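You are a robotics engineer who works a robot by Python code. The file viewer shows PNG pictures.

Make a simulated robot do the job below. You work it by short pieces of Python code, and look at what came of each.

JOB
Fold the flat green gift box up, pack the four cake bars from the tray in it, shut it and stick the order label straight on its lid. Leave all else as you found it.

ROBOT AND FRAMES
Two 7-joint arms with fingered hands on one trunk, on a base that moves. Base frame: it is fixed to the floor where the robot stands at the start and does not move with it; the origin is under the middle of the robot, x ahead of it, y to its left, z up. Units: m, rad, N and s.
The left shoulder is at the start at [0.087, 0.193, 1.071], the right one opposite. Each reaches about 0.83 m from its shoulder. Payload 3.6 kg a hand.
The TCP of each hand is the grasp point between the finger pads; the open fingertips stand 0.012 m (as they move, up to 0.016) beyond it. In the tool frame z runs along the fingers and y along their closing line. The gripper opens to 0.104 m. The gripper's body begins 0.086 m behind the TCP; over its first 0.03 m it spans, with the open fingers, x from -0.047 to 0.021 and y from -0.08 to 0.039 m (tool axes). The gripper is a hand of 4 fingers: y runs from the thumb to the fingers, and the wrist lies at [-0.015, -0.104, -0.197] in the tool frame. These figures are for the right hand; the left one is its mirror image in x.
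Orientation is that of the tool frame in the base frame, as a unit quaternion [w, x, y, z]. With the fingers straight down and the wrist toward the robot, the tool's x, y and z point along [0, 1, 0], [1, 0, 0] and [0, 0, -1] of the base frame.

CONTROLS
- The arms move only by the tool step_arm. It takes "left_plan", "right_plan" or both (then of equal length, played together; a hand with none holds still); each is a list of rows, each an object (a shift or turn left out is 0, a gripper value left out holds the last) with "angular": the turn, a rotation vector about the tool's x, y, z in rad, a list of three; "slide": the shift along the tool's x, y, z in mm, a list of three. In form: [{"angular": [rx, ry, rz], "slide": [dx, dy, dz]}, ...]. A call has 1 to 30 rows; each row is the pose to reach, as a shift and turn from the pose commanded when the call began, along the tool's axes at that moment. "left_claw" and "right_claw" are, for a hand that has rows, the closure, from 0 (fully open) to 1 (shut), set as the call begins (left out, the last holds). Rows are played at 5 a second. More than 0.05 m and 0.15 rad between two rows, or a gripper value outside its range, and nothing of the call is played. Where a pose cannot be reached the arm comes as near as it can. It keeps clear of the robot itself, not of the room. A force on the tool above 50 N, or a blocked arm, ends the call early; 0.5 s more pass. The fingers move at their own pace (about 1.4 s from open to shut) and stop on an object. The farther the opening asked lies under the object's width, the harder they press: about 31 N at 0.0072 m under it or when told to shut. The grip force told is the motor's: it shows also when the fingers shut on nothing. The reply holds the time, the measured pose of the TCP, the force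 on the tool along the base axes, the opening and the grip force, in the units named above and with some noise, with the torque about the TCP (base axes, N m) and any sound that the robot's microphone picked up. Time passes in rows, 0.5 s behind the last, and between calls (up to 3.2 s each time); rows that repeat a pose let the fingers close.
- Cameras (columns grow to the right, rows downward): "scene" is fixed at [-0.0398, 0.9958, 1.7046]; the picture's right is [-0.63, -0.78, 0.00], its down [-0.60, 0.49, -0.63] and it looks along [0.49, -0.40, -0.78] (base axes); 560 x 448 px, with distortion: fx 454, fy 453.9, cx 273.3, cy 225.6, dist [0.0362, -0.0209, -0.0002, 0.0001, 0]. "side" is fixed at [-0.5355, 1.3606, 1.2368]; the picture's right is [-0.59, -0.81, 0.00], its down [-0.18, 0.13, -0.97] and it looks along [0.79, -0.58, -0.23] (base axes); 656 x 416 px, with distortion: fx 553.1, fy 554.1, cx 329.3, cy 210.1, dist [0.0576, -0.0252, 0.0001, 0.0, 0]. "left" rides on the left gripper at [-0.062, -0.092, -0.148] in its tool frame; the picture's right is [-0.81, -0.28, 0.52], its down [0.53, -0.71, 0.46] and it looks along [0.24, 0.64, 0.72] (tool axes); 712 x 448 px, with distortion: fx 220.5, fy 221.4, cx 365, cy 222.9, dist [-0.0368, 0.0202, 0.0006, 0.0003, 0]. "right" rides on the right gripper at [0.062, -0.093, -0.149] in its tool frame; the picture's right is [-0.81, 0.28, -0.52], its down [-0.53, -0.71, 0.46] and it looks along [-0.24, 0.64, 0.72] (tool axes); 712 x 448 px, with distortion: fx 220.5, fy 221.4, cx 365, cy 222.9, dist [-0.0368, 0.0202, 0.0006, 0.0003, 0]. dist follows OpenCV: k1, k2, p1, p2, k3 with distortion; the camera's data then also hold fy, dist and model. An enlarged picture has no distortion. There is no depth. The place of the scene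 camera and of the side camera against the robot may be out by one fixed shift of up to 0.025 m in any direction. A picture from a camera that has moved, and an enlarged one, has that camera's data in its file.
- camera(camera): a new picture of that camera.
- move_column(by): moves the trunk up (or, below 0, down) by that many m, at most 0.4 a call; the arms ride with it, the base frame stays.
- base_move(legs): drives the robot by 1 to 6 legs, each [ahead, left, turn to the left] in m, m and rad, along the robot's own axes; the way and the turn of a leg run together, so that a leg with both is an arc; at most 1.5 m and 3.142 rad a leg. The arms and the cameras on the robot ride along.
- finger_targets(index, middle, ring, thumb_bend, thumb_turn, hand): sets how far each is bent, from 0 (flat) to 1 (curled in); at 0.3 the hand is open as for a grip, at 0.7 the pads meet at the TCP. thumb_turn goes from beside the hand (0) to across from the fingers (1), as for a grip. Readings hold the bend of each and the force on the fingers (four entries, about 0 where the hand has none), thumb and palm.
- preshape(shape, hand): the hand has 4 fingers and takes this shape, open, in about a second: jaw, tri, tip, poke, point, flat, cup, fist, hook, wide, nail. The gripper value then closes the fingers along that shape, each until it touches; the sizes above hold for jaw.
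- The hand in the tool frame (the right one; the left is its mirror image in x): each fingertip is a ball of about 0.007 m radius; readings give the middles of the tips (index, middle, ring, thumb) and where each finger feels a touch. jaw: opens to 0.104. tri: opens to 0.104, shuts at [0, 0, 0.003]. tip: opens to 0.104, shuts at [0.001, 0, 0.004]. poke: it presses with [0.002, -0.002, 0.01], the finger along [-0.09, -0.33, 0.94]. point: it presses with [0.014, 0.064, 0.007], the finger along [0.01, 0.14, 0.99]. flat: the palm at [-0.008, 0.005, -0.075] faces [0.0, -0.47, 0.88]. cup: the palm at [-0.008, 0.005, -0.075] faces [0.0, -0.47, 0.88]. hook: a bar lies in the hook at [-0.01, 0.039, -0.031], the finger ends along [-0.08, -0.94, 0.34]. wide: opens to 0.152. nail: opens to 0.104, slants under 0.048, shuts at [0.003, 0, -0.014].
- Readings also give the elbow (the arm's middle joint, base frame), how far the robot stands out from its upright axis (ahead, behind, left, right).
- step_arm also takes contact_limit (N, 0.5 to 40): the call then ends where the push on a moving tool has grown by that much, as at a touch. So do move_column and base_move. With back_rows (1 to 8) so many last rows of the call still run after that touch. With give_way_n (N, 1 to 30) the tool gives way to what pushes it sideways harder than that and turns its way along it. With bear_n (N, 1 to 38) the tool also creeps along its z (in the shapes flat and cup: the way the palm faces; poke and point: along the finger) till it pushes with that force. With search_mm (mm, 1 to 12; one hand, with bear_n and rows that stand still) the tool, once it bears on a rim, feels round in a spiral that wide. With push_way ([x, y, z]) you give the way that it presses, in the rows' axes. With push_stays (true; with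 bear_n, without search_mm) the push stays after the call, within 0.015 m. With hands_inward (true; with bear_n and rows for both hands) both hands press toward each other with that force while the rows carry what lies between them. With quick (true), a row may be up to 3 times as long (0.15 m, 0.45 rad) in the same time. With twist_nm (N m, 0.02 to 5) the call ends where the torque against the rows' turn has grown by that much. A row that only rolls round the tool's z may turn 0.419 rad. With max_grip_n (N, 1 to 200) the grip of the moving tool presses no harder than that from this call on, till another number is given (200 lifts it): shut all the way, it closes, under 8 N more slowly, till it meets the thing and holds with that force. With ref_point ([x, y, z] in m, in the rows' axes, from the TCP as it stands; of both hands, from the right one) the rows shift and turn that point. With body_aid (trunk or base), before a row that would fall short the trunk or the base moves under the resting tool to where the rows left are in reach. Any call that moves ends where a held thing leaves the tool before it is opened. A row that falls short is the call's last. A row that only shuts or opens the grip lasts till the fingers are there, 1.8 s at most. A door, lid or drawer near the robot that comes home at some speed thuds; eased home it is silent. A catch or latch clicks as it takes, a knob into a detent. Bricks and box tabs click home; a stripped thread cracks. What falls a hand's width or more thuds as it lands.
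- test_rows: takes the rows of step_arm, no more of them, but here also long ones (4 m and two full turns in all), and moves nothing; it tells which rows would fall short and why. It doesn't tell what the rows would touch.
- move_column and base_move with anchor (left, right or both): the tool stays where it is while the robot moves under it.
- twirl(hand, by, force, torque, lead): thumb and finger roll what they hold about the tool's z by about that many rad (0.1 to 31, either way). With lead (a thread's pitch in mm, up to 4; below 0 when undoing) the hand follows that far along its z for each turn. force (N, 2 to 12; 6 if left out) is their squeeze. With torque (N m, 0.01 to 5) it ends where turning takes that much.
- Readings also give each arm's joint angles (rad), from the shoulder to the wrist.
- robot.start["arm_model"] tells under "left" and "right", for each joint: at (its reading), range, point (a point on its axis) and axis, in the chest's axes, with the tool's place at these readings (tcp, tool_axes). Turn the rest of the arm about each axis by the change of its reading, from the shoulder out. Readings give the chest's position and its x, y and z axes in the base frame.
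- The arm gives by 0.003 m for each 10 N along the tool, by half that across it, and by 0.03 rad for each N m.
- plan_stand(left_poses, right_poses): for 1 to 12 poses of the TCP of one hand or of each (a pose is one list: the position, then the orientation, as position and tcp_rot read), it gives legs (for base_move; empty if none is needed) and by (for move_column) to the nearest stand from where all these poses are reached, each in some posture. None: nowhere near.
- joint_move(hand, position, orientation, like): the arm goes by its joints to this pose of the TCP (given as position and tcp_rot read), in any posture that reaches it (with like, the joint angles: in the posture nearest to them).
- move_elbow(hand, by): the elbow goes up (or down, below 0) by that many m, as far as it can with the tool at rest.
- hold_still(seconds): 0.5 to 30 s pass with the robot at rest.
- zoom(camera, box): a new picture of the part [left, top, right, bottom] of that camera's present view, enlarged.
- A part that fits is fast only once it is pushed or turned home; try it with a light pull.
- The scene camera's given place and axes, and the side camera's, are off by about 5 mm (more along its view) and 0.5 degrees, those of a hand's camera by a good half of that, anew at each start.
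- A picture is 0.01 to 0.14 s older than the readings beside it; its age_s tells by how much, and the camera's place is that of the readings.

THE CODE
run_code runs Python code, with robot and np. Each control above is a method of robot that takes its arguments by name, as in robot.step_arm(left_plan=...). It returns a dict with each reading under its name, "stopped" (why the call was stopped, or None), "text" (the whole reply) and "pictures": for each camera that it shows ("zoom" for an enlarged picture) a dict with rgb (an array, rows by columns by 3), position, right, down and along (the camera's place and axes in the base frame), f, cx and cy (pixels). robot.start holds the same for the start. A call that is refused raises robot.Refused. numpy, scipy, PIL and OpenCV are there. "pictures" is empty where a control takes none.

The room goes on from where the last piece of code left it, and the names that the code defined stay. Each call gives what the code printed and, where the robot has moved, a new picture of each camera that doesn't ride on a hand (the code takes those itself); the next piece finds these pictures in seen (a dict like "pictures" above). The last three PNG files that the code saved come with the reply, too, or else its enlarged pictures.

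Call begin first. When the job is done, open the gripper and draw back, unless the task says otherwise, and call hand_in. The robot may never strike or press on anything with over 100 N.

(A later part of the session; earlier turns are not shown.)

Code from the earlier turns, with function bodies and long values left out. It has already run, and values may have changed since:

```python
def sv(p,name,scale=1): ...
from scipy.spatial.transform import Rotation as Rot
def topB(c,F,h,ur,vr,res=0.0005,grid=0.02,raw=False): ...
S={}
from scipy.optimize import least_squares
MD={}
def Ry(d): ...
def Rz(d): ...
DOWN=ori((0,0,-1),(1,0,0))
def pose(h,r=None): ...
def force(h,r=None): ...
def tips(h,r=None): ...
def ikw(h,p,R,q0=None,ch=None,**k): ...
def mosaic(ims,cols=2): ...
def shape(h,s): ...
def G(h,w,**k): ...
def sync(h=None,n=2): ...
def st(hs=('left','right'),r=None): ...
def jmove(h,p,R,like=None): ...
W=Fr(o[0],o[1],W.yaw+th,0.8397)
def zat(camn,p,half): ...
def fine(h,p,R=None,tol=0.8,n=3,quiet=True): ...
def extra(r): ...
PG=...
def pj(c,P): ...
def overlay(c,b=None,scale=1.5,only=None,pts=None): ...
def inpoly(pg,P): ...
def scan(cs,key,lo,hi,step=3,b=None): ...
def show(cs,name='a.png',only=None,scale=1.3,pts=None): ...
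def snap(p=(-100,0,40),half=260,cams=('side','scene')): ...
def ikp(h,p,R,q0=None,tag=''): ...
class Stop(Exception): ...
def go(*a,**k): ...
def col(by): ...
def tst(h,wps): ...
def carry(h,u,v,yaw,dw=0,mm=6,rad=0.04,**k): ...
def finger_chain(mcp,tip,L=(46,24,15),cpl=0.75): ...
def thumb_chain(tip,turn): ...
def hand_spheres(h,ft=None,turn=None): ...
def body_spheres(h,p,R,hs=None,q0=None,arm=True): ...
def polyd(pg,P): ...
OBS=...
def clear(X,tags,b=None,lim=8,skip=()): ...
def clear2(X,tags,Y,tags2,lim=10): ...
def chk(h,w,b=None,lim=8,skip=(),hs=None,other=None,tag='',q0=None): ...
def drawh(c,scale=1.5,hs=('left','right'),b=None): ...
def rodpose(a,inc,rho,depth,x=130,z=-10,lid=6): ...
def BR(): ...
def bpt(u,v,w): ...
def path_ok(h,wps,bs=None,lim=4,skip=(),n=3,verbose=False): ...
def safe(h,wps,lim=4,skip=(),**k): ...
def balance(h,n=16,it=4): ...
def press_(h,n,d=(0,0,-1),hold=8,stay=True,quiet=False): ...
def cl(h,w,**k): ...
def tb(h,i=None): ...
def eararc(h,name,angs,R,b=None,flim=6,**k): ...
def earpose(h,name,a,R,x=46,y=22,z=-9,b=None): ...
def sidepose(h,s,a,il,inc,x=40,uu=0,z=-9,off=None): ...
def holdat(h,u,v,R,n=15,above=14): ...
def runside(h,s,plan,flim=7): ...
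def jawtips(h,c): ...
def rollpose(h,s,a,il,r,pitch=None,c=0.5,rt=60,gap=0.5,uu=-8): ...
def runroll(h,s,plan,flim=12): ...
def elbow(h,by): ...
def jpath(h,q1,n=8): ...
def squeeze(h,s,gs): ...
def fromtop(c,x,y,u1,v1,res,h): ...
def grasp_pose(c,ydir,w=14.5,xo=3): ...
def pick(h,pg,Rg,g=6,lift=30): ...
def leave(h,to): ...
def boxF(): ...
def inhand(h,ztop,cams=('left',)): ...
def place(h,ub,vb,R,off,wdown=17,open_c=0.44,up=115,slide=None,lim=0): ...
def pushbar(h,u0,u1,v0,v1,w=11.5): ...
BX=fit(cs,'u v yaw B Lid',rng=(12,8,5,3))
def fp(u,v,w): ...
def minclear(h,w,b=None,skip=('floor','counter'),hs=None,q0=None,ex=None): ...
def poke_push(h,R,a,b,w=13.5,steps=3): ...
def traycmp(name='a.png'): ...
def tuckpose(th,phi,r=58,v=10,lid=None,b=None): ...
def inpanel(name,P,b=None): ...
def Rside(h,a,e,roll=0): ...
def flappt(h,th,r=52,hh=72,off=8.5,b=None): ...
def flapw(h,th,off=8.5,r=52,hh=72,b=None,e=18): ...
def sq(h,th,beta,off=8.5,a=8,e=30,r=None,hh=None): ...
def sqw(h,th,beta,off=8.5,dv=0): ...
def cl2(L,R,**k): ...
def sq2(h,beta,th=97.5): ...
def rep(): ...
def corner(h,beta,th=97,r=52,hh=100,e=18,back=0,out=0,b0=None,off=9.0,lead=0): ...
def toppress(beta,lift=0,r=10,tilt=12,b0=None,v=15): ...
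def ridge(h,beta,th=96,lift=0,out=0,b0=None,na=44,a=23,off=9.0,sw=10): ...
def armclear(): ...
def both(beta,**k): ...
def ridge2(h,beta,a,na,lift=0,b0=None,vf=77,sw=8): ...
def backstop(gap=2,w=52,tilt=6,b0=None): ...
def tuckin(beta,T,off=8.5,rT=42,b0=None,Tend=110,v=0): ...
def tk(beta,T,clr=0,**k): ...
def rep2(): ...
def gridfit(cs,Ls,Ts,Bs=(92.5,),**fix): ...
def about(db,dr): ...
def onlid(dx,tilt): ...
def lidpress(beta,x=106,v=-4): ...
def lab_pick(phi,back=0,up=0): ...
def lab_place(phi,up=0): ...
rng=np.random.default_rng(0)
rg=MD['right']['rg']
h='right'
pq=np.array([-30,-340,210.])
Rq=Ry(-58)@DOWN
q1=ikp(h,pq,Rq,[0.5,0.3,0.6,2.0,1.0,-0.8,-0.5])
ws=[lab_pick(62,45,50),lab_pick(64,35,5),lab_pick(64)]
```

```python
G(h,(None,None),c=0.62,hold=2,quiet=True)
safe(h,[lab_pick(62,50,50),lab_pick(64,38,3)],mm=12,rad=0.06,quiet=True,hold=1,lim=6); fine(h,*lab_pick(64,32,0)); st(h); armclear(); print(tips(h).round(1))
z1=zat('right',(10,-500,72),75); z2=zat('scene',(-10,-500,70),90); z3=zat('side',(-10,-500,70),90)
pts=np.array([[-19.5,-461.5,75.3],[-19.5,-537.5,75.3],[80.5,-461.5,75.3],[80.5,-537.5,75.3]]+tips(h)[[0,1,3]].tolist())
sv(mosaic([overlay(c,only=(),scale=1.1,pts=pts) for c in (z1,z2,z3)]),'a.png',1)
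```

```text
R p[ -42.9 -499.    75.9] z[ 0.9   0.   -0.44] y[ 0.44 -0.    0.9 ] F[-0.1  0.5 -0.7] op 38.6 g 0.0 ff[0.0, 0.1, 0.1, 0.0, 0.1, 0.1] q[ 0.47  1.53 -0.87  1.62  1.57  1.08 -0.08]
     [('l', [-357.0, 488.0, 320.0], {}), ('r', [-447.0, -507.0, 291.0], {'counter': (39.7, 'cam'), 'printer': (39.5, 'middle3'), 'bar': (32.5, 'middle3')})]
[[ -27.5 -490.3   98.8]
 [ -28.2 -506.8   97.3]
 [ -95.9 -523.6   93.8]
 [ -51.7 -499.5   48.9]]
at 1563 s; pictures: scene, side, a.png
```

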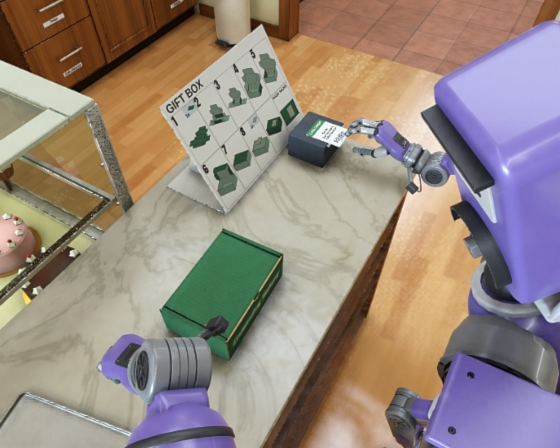

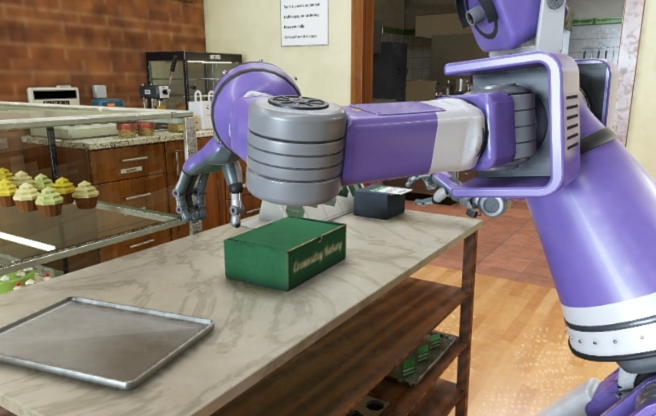

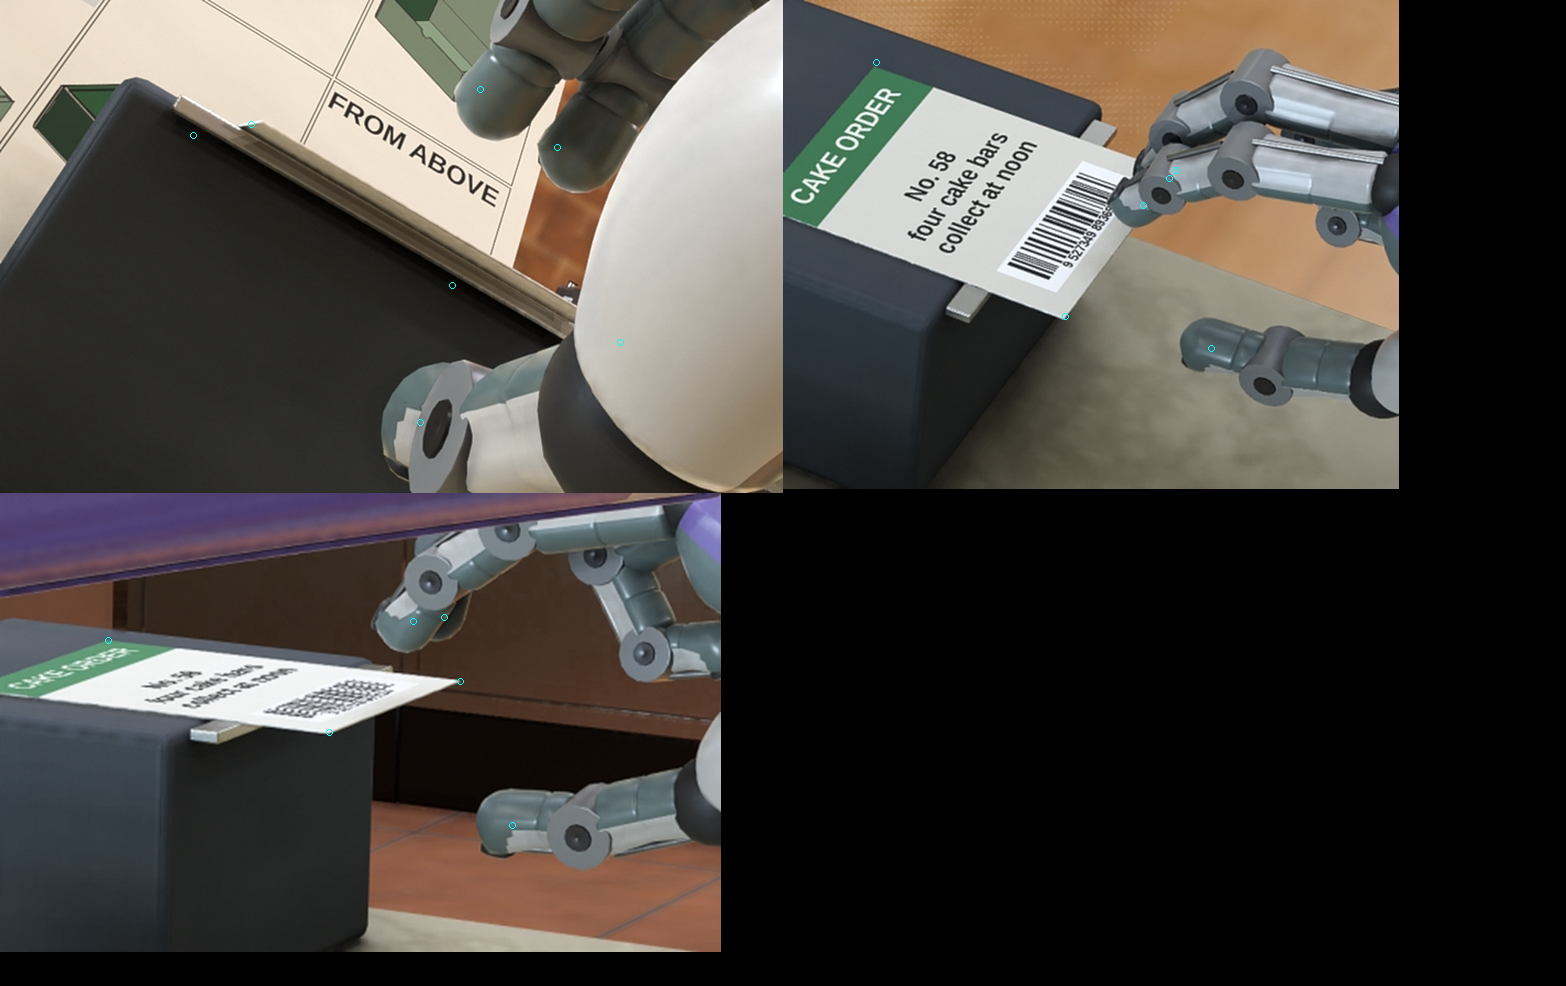

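```python
G(h,lab_pick(66,6,0),mm=6,quiet=True,hold=1); fine(h,*lab_pick(66,0,0.3)); print(tips(h).round(1),S['right_finger forces'])
G(h,(None,None),c=0.85,hold=4,quiet=True); print(tips(h).round(1),S['right_finger forces'])
G(h,(None,None),c=1,hold=7,max_grip_n=7); print(tips(h).round(1),S.get('right_touch'))
z1=zat('right',(0,-500,72),60); z2=zat('scene',(10,-500,70),90); z3=zat('side',(0,-500,70),90)
sv(mosaic([c['rgb'] for c in (z1,z2,z3)]),'a.png',1)
```

```text
[[   3.9 -492.   102.5]
 [   3.3 -508.5  101.1]
 [ -64.1 -525.5   95.1]
 [ -18.4 -501.5   51.8]] [0.0, 0.0, 0.0, 0.0, 0.0, 0.1]
[[  -2.3 -492.5   89.5]
 [  -1.  -508.9   90.9]
 [ -64.2 -525.3   95. ]
 [ -14.8 -500.8   63.1]] [0.0, 0.0, 0.0, 0.1, 0.1, 0.0]
R p[ -10.5 -500.7   78.6] z[ 0.92  0.   -0.4 ] y[0.4  0.   0.92] F[0.2 0.  0.2] op 0.0 g 7.4 ff[3.0, 2.5, 0.1, 0.1, 6.8, 0.0] q[ 0.55  1.43 -0.81  1.52  1.49  0.98 -0.05]
[[  -3.4 -491.4   83. ]
 [  -3.7 -508.9   83.5]
 [ -72.7 -526.4  100.4]
 [ -10.6 -501.1   71.9]] [[0.0095, 0.0025, 0.0068], [-0.0084, 0.0023, 0.005], None, [0.0003, -0.003, -0.0041]]
at 1571 s; pictures: scene, side, a.png
```

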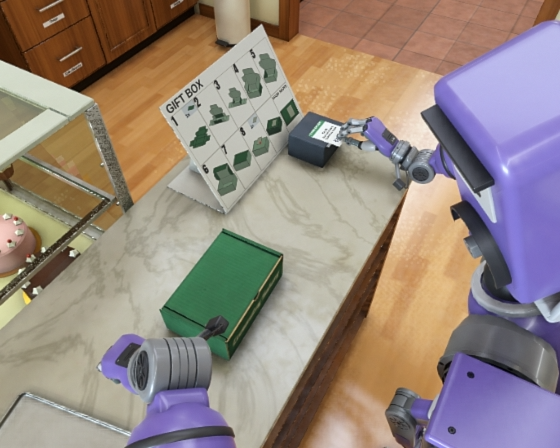

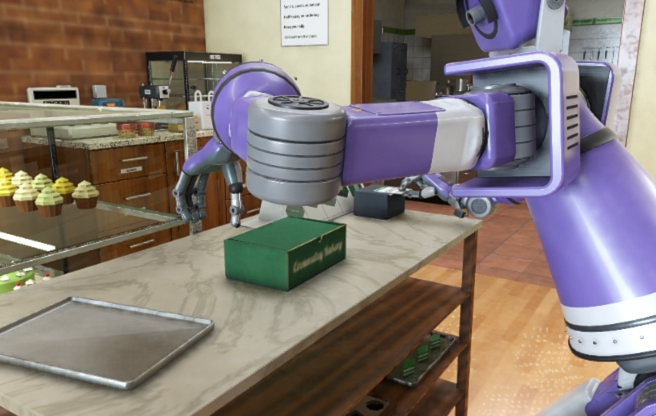

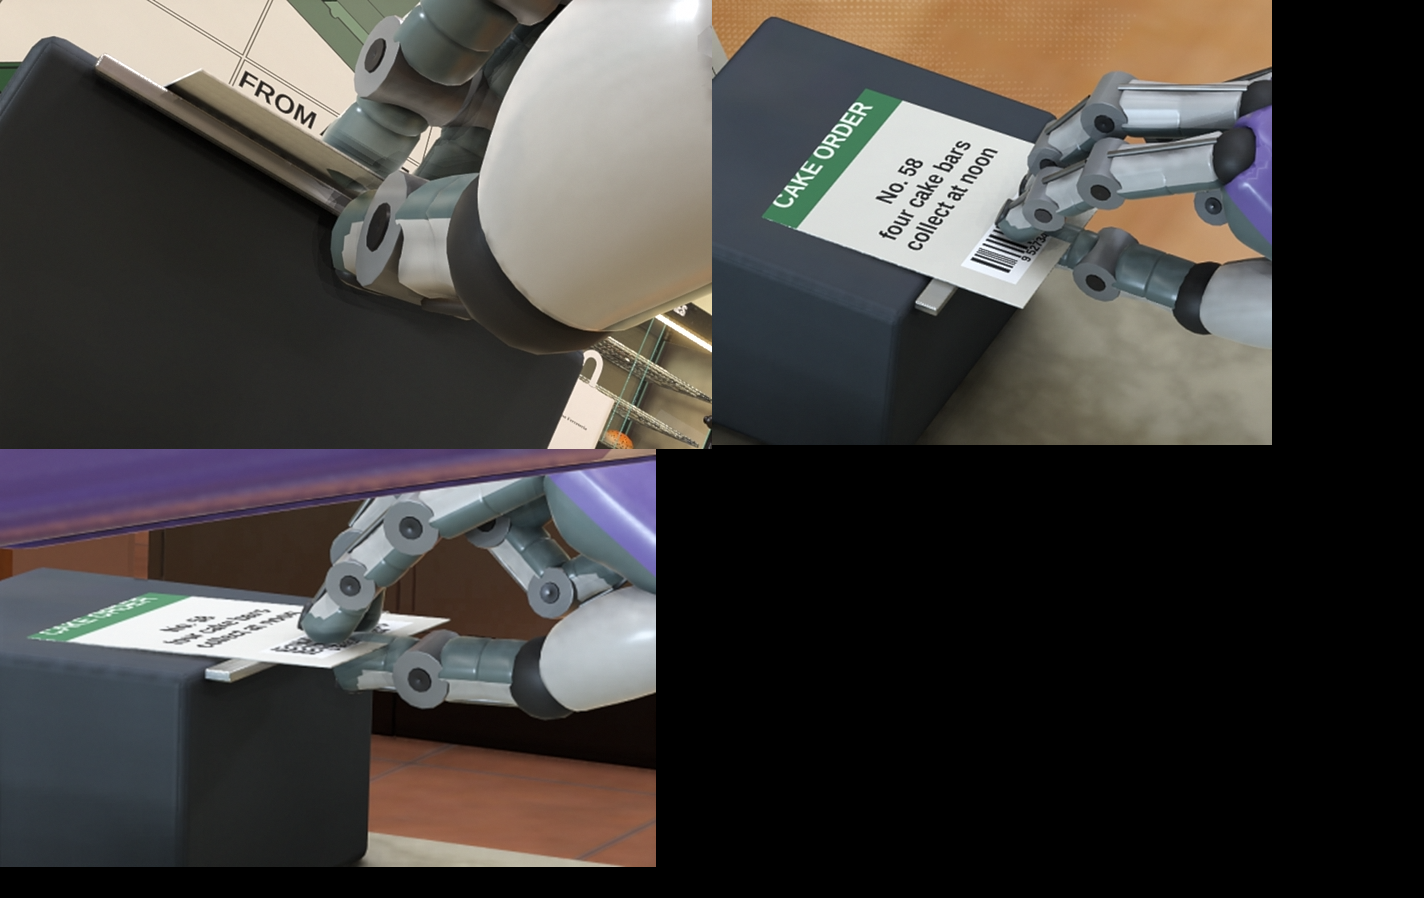

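```python
p,R=pose(h)
r=cl(h,[(p+[-1,0,10],R),(p+[-3,0,25],R)],mm=2.5,hold=1); print(force(h).round(1),S['right_finger forces'],S.get('right_touch'))
z1=zat('right',(10,-500,85),80); z2=zat('scene',(10,-500,80),90); z3=zat('side',(0,-500,80),90)
sv(mosaic([c['rgb'] for c in (z1,z2,z3)]),'a.png',1)
```

```text
[-0.4 -0.6  0.7] [2.6, 2.7, 0.1, 0.0, 5.4, 0.0] [[0.0095, 0.0003, 0.0038], [-0.0084, 0.0009, 0.0038], None, [-0.0004, -0.0011, 0.002]]
at 1574 s; pictures: scene, side, a.png
```

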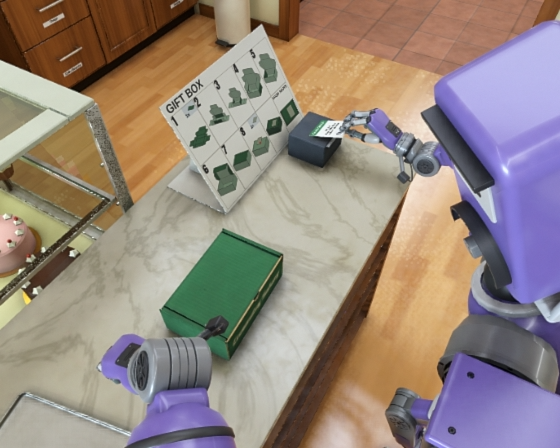

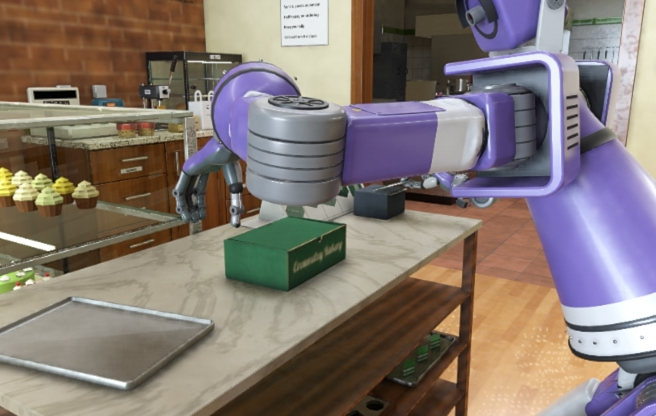

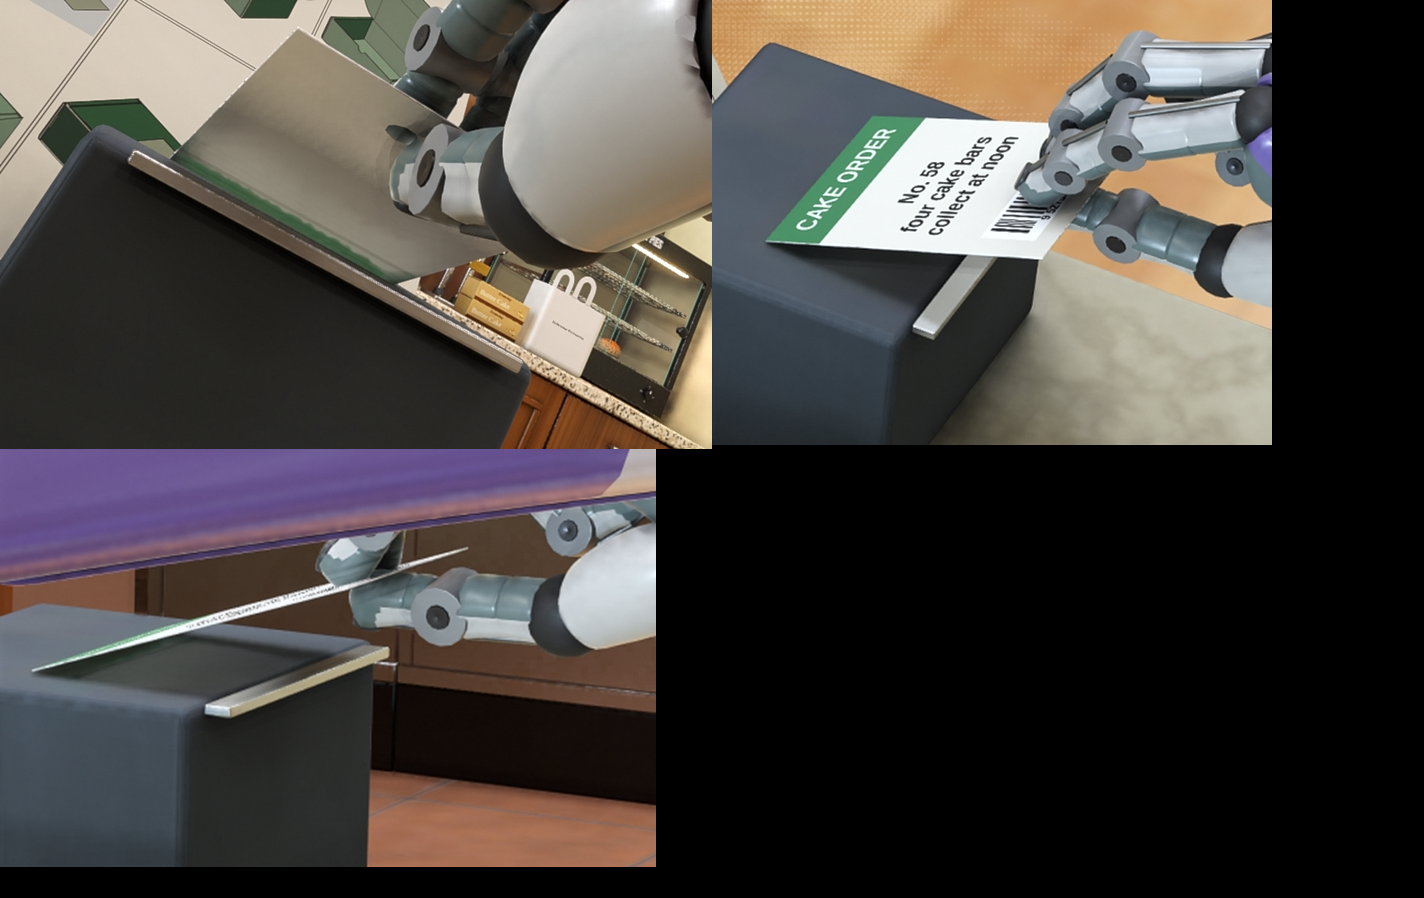

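```python
p,R=pose(h)
r=cl(h,[(p+[0,0,20],R),(p+[-5,0,55],R)],mm=4,hold=1); print(force(h).round(1),S['right_finger forces'],S.get('right_touch')); st(h)
pc=pose(h)[0]+pose(h)[1][:,2]*40
z1=zat('right',pc,85); z2=zat('scene',pc,90); z3=zat('side',pc,90)
sv(mosaic([c['rgb'] for c in (z1,z2,z3)]),'a.png',1)
```

```text
[-0.4 -0.8 -0.1] [2.6, 2.5, 0.0, 0.1, 5.1, 0.0] [[0.0085, 0.0016, 0.003], [-0.0086, 0.0, 0.0029], None, [-0.0005, -0.0001, 0.0023]]
R p[ -20.4 -499.8  159.2] z[ 0.91  0.   -0.4 ] y[0.4  0.01 0.91] F[-0.4 -0.8 -0.1] op 0.6 g 7.5 ff[2.6, 2.5, 0.0, 0.1, 5.1, 0.0] q[ 0.52  1.7  -0.82  1.75  1.69  1.03 -0.08]
at 1577 s; pictures: scene, side, a.png
```

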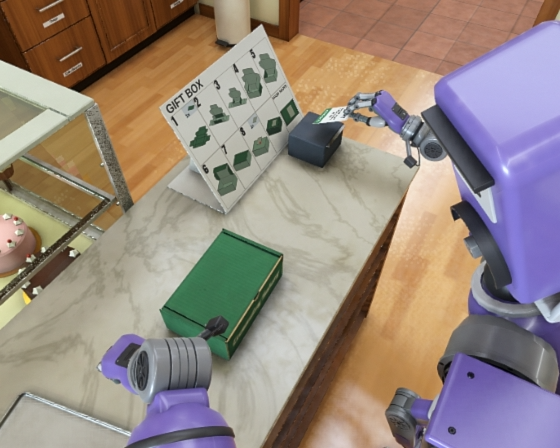

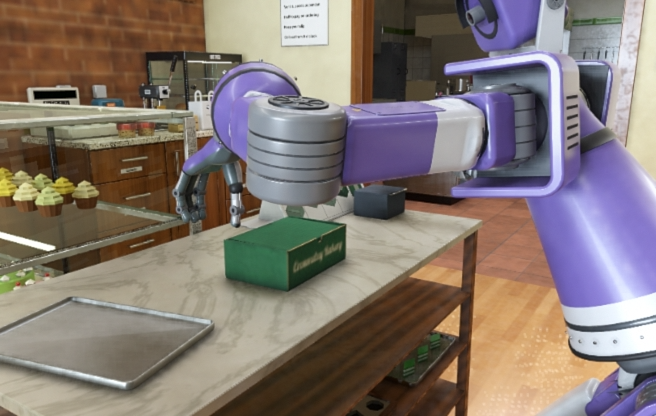

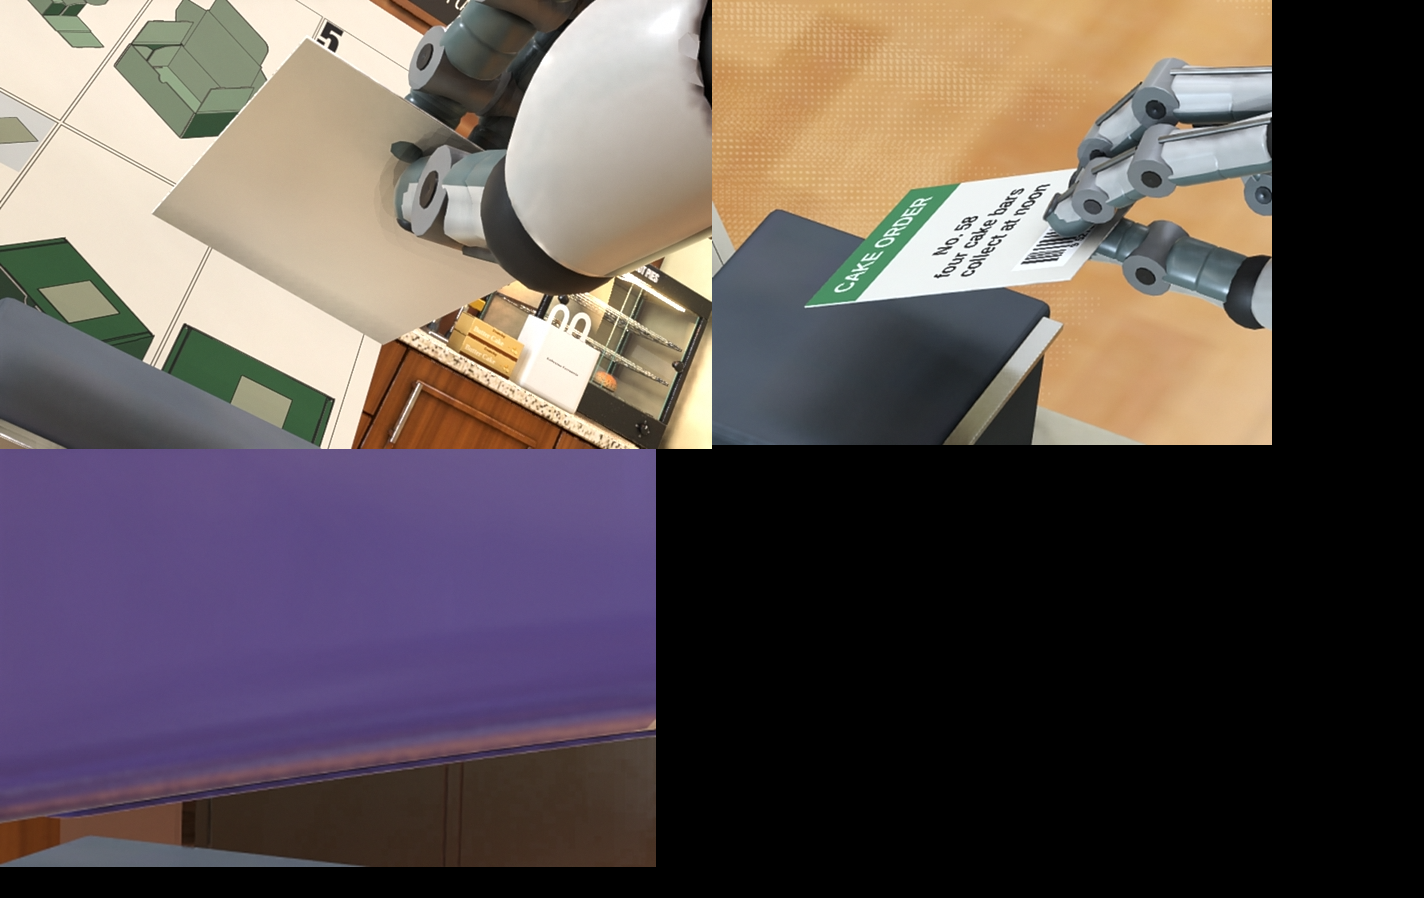

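```python
pL0=pose(h); zR0=z1
ws=[(np.array([-25,-380,180.]),Ry(-67)@DOWN),(np.array([-25,-200,180.]),Ry(-68)@DOWN),lab_place(68,60)]
safe(h,ws,mm=12,rad=0.05,quiet=True,hold=1,lim=10); st(h); fine(h,*lab_place(68,35)); armclear(); print(S['right_finger forces'])
pc=pose(h)[0]+pose(h)[1][:,2]*40
z1=zat('right',pc,85); z2=zat('scene',pc,90); z3=zat('side',pc,90); z4=zat('left',pc,90); pL1=pose(h)
sv(mosaic([c['rgb'] for c in (z1,z2,z3,z4)]),'a.png',1)
```

```text
R p[-29.5  31.8 175.9] z[ 0.93  0.04 -0.38] y[0.38 0.01 0.93] F[-0.5  0.2 -0.2] op 0.3 g 7.1 ff[3.2, 2.8, 0.1, 0.0, 5.9, 0.1] q[ 0.9   0.26 -1.13  2.13  1.98  1.21 -1.95]
     [('l', [-355.0, 485.0, 324.0], {}), ('r', [-338.0, -260.0, 49.0], {'counter': (57.2, 'forearm')})]
[3.1, 2.4, 0.0, 0.0, 5.5, 0.0]
at 1589 s; pictures: scene, side, a.png
```

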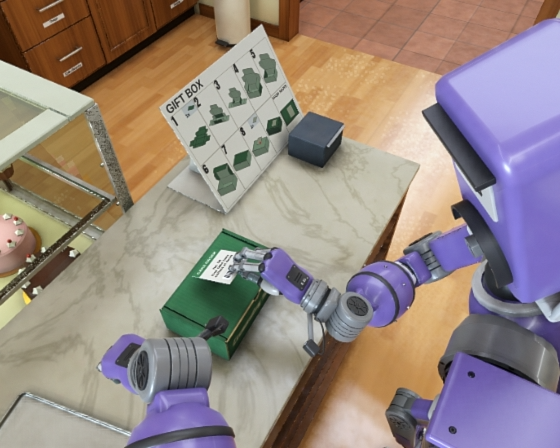

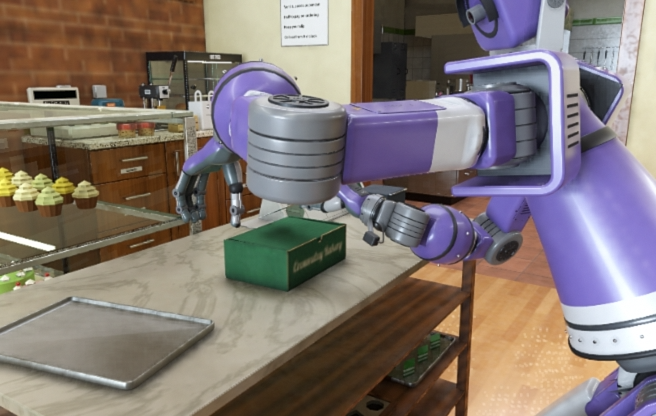

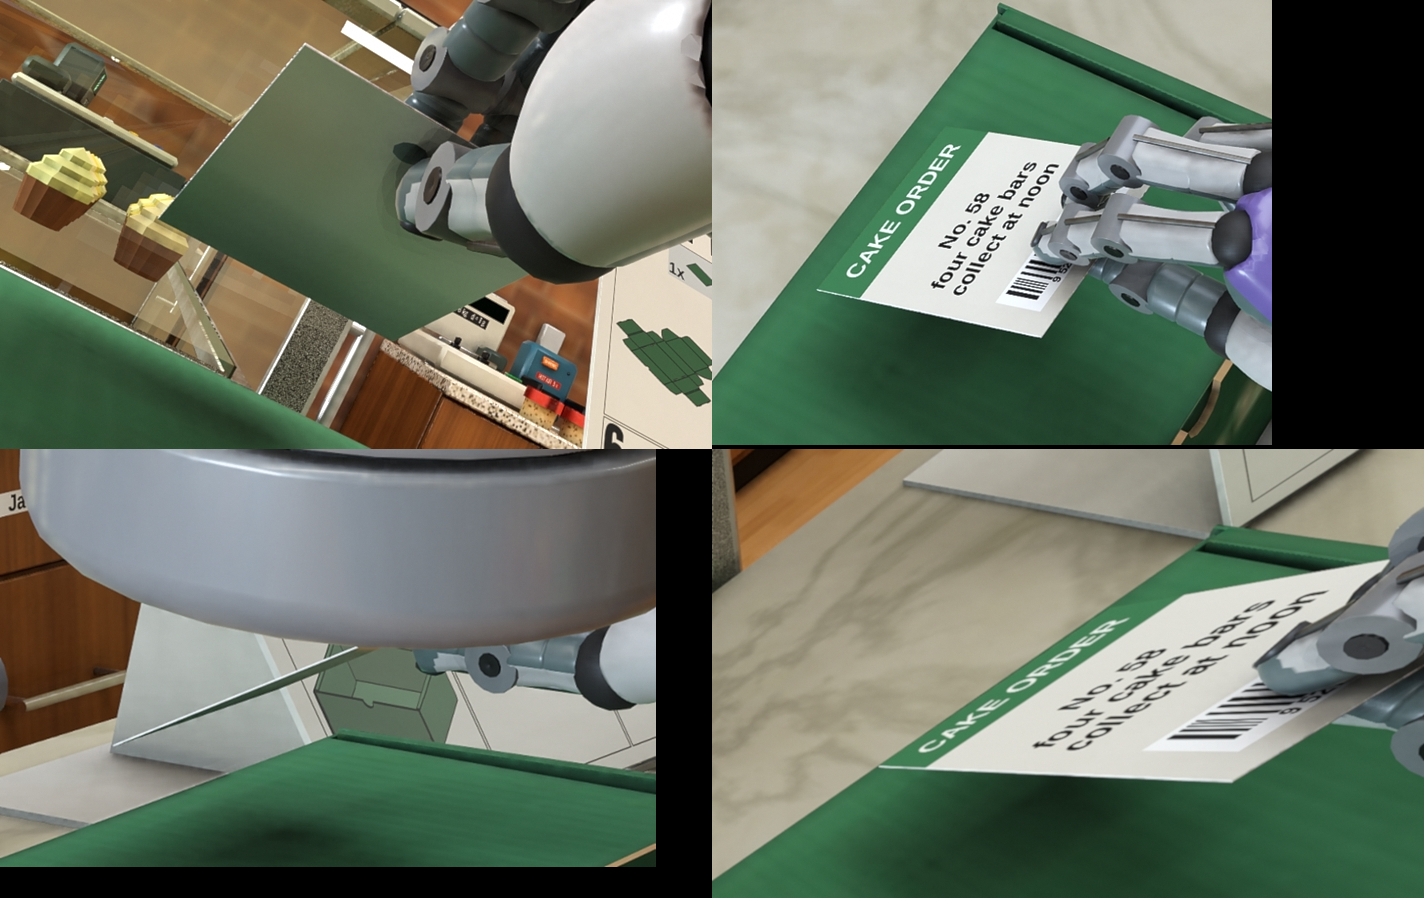

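```python
LP={'NL':(-50,38,0),'FL':(50,38,0),'FR':(50,-38,0),'NR':(-50,-38,0),'HL':(30,38,0),'HR':(30,-38,0)}
def labfit(ob,x0):
    def res(x):
        R=Rot.from_rotvec(x[3:]).as_matrix(); out=[]
        for c,k,uv in ob:
            P=x[:3]+R@np.array(LP[k],float); cp=W.l(c['position'])*1000; out+=list((pj(c,P[None])[0]-uv)*np.linalg.norm(P-cp)/c['f'])
        return np.array(out)
    so=least_squares(res,x0,x_scale=[1,1,1,.01,.01,.01]); print('res mm',np.round(so.fun,1)); return so.x[:3],Rot.from_rotvec(so.x[3:]).as_matrix()
ob=[(z1,'NL',(304,44)),(z1,'FL',(162,216)),(z1,'FR',(394,341)),(z2,'FL',(105,290)),(z2,'NL',(330,338)),(z2,'HL',(144,298)),(z2,'HR',(277,132)),(z2,'FR',(232,126)),(z3,'FL',(112,300)),
    (z4,'FL',(168,319)),(z4,'NL',(520,334)),(z4,'HL',(215,321)),(z4,'HR',(472,147))]
pl_,Rl_=labfit(ob,np.r_[pc,0,0.4,0]); print(pl_.round(1),Rot.from_matrix(Rl_).as_euler('ZYX',degrees=True).round(1))
for sub in ([o for o in ob if o[0] is z2],[o for o in ob if o[0] is z4],[o for o in ob if o[0] is not z1]):
    a,b=labfit(sub,np.r_[pl_,Rot.from_matrix(Rl_).as_rotvec()]); print('  ',a.round(1),Rot.from_matrix(b).as_euler('ZYX',degrees=True).round(1))
LinH=(pL1[1].T@(pl_-pL1[0]),pL1[1].T@Rl_); print(LinH[0].round(1),LinH[1].round(3))
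c1=zat('scene',bpt(0,0,80),170); sv(topB(c1,boxF(),0.081,(-0.09,0.09),(-0.125,0.125),0.00025,grid=0.02),'a.png',1)
```

```text
res mm [-1.1  0.4 -2.5  1.  -2.2 -0.3 -1.3 -0.4 -1.8 -0.5 -0.3 -0.  -1.4 -0.5 -0.4 -0.7 -1.3 -1.4  0.8 -0.   1.   0.1  0.7  0.   2.   0.5]
[  4.7  31.6 133.1] [ 1.5 24.7 -0.7]
res mm [-0.6 -0.1 -0.1 -0.1  0.7  0.2 -0.4  0.1  0.4 -0.1]
   [  2.6  32.2 134.6] [ 2.  24.1  0.2]
res mm [ 0.1 -0.   0.   0.  -0.1 -0.  -0.   0. ]
   [  5.6  31.4 132.8] [ 1.7 24.6 -1. ]
res mm [-1.2 -0.1 -1.8 -0.5 -0.2  0.2 -1.7 -0.6 -0.6 -0.7 -1.3 -0.6  0.8  0.6  0.6  0.4  0.6  0.6  1.2  1. ]
   [  5.1  31.3 132.4] [ 1.6 24.8 -0.9]
[ 0.7 -0.3 41.6] [[-0.018  1.     0.001]
 [-0.053 -0.002  0.999]
 [ 0.998  0.018  0.053]]
at 1589 s; pictures: a.png
```

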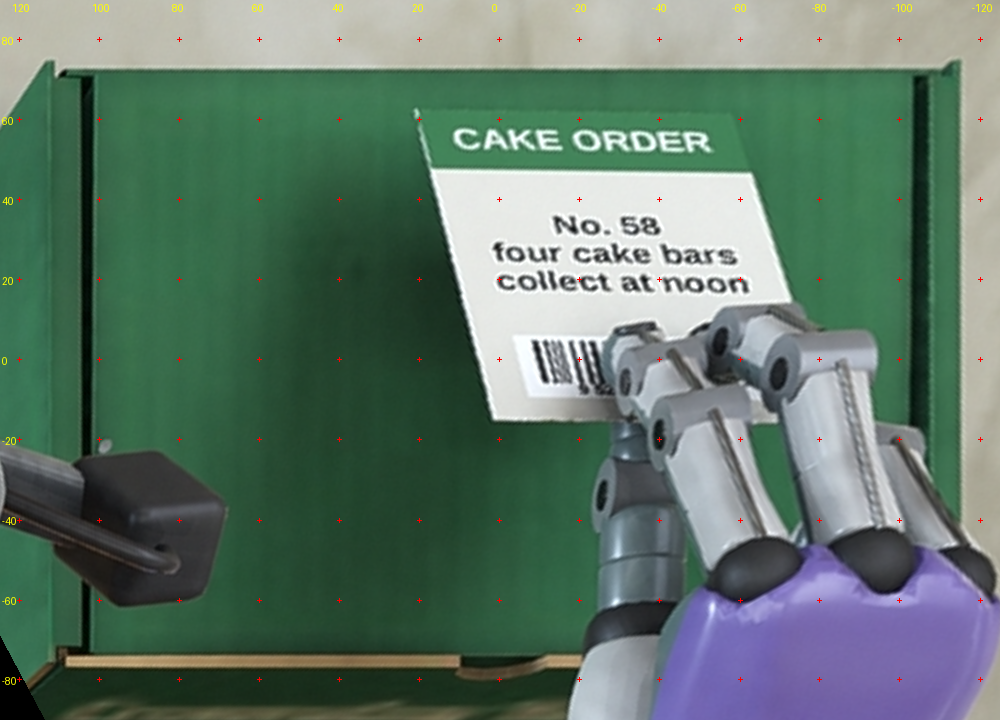

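```python
BX.update(u=BX['u'],v=BX['v']-0.8)
def lab_target(gap,tilt=22.3,uf=50.5,dyaw=0,dv=0):
    Rl=Rz(BX['yaw']+dyaw)@Ry(tilt); pl=bpt(uf,dv,81+gap)-Rl@np.array([50,0,0.])
    R=Rl@LinH[1].T; return (pl-R@LinH[0],R)
w=lab_target(0); chk(h,w,lim=25); print(tst(h,[lab_target(8),w]))
G(h,lab_target(10),mm=5,rad=0.03,quiet=True,hold=1); fine(h,*lab_target(7)); armclear()
def labview(name='a.png',half=75):
    global z1,z2,z3,z4,pL1
    pc=bpt(5,0,92); z1=zat('right',pc,half); z2=zat('scene',pc,half+15); z3=zat('side',pc,half+10); z4=zat('left',pc,half+10); pL1=pose('right')
    pl=pL1[0]+pL1[1]@LinH[0]; Rl=pL1[1]@LinH[1]; pts=np.array([pl+Rl@np.array(v,float) for v in LP.values()])
    sv(mosaic([overlay(c,only=(),scale=1.0,pts=pts) for c in (z1,z2,z3,z4)]),name,1)
    print('label by hand pose',((pts[:4]-[BX['u'],BX['v'],0])@BR()).round(1).tolist())
labview()
c1=zat('scene',bpt(0,0,80),150); sv(topB(c1,boxF(),0.081+0.007,(-0.09,0.09),(-0.125,0.125),0.00025,grid=0.02),'b.png',1)
```

```text
r [-32.  28. 114.]  {'F': (17.2, 'thumb1'), 'Lid': (12.1, 'thumb2'), 'T': (15.4, 'thumb2')}
True
     [('l', [-355.0, 485.0, 324.0], {}), ('r', [-349.0, -270.0, 47.0], {'counter': (40.3, 'forearm')})]
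label by hand pose [[-42.0, 38.4, 124.8], [50.8, 38.4, 87.5], [50.9, -37.6, 87.7], [-41.9, -37.6, 124.9]]
at 1592 s; pictures: scene, side, a.png, b.png
```

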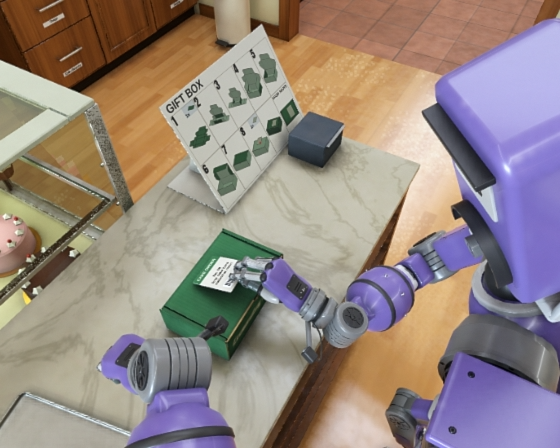

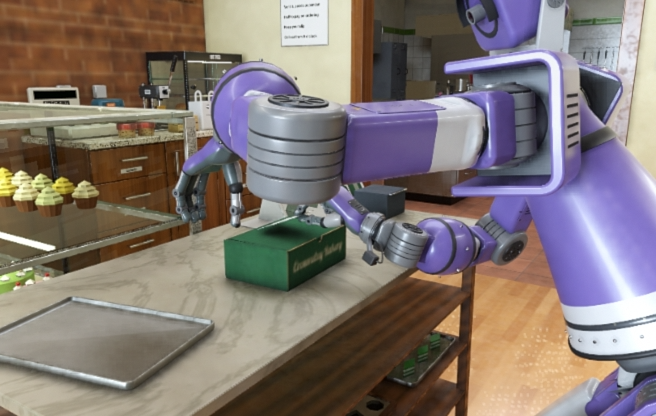

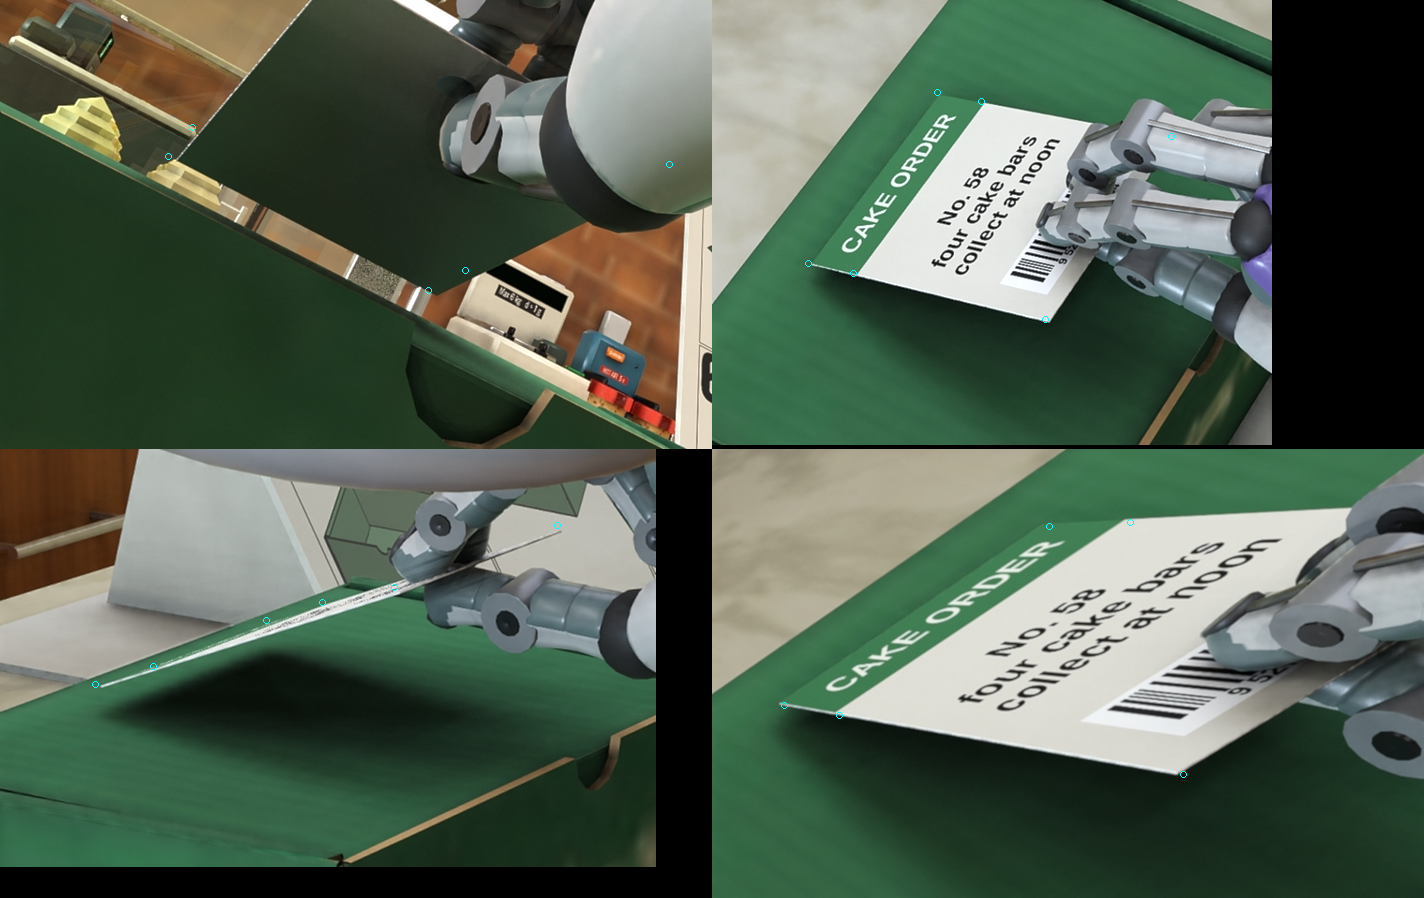

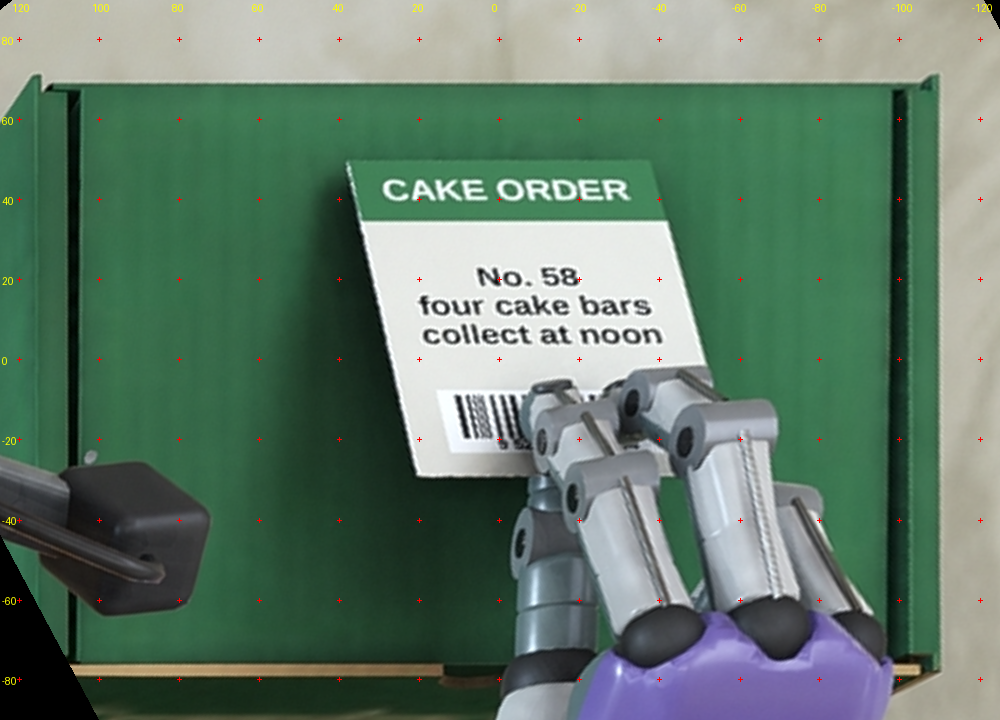

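```python
fine(h,*lab_target(3),tol=0.6); r=cl(h,lab_target(-0.8),mm=1,hold=2); print(extra(r),S['right_finger forces'],force(h).round(1))
labview()
```

```text
[3.3, 2.1, 0.1, 0.1, 5.5, 0.0] [-0.  -0.3 -0.2]
label by hand pose [[-42.1, 38.7, 117.2], [50.2, 38.9, 78.8], [50.3, -37.1, 78.6], [-42.0, -37.3, 116.9]]
at 1595 s; pictures: scene, side, a.png
```

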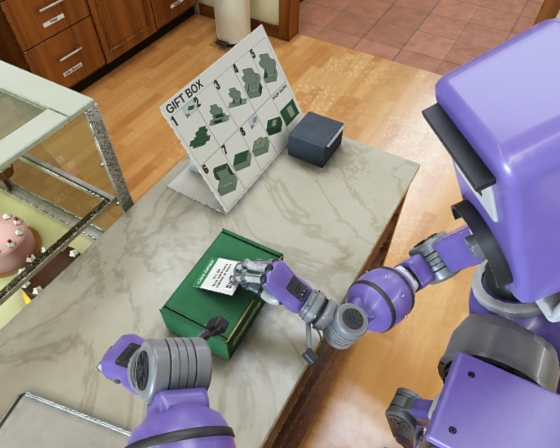

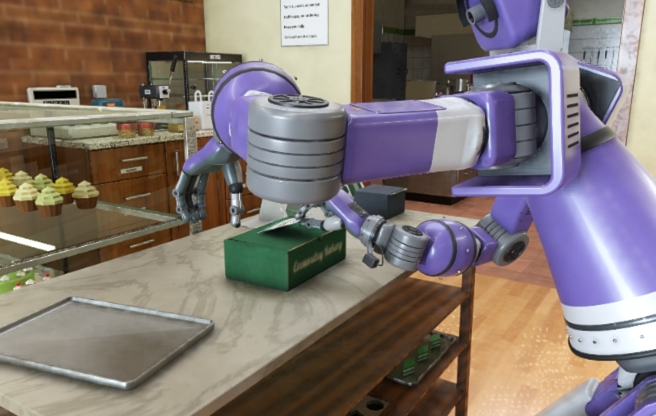

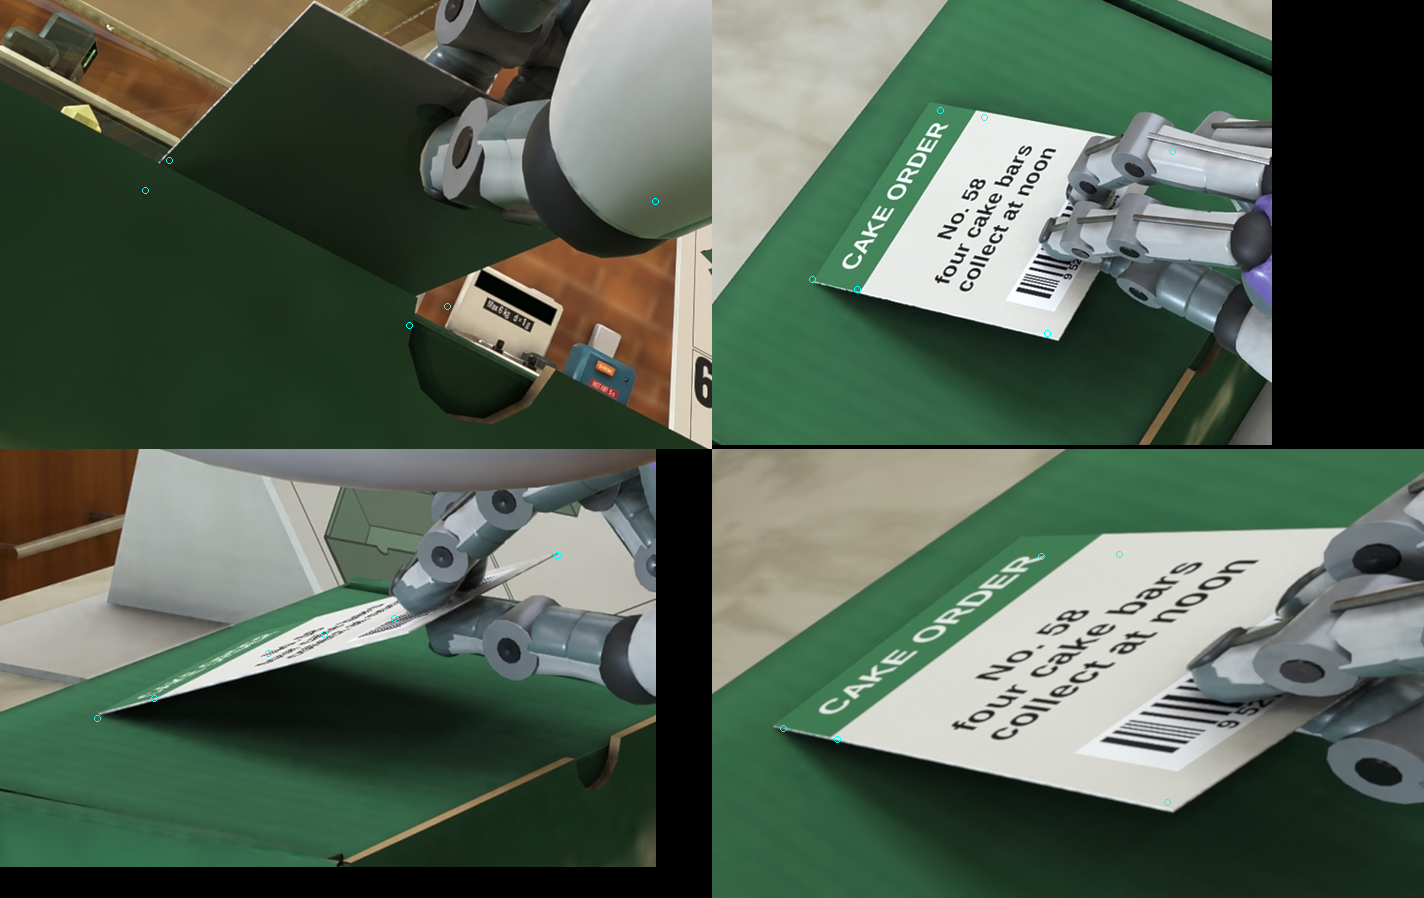

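```python
ob=[(z1,'NL',(314,2)),(z2,'FL',(102,281)),(z2,'NL',(347,340)),(z2,'HL',(150,293)),(z2,'HR',(265,111)),(z2,'FR',(217,102)),(z3,'FL',(99,266)),(z3,'NR',(557,105)),(z3,'NL',(408,186)),
    (z4,'FL',(62,278)),(z4,'NL',(462,363)),(z4,'HL',(120,290)),(z4,'HR',(392,86))]
pl_,Rl_=labfit(ob,np.r_[bpt(4,0,99),0,0.38,0.04]); print(Rot.from_matrix(BR().T@Rl_).as_euler('ZYX',degrees=True).round(1))
print({k:((pl_+Rl_@np.array(v,float)-[BX['u'],BX['v'],0])@BR()).round(1).tolist() for k,v in LP.items()})
c1=zat('scene',bpt(0,0,80),150); sv(topB(c1,boxF(),0.081,(-0.09,0.09),(-0.125,0.125),0.00025,grid=0.02),'b.png',1)
```

```text
res mm [-1.4  1.3 -1.6 -0.  -1.1 -0.2 -1.9 -0.3 -1.2 -0.5 -0.6 -0.4 -1.5 -0.6 -0.9 -0.7 -1.  -1.2  1.5  0.6  1.5  0.8  1.   0.6  1.3  1.4]
[ 1.9 19.5 -2.9]
{'NL': [-44.2, 37.8, 114.3], 'FL': [49.9, 40.9, 80.9], 'FR': [53.7, -35.0, 84.4], 'NR': [-40.5, -38.0, 117.9], 'HL': [31.1, 40.3, 87.5], 'HR': [34.9, -35.6, 91.1]}
at 1595 s; pictures: b.png
```

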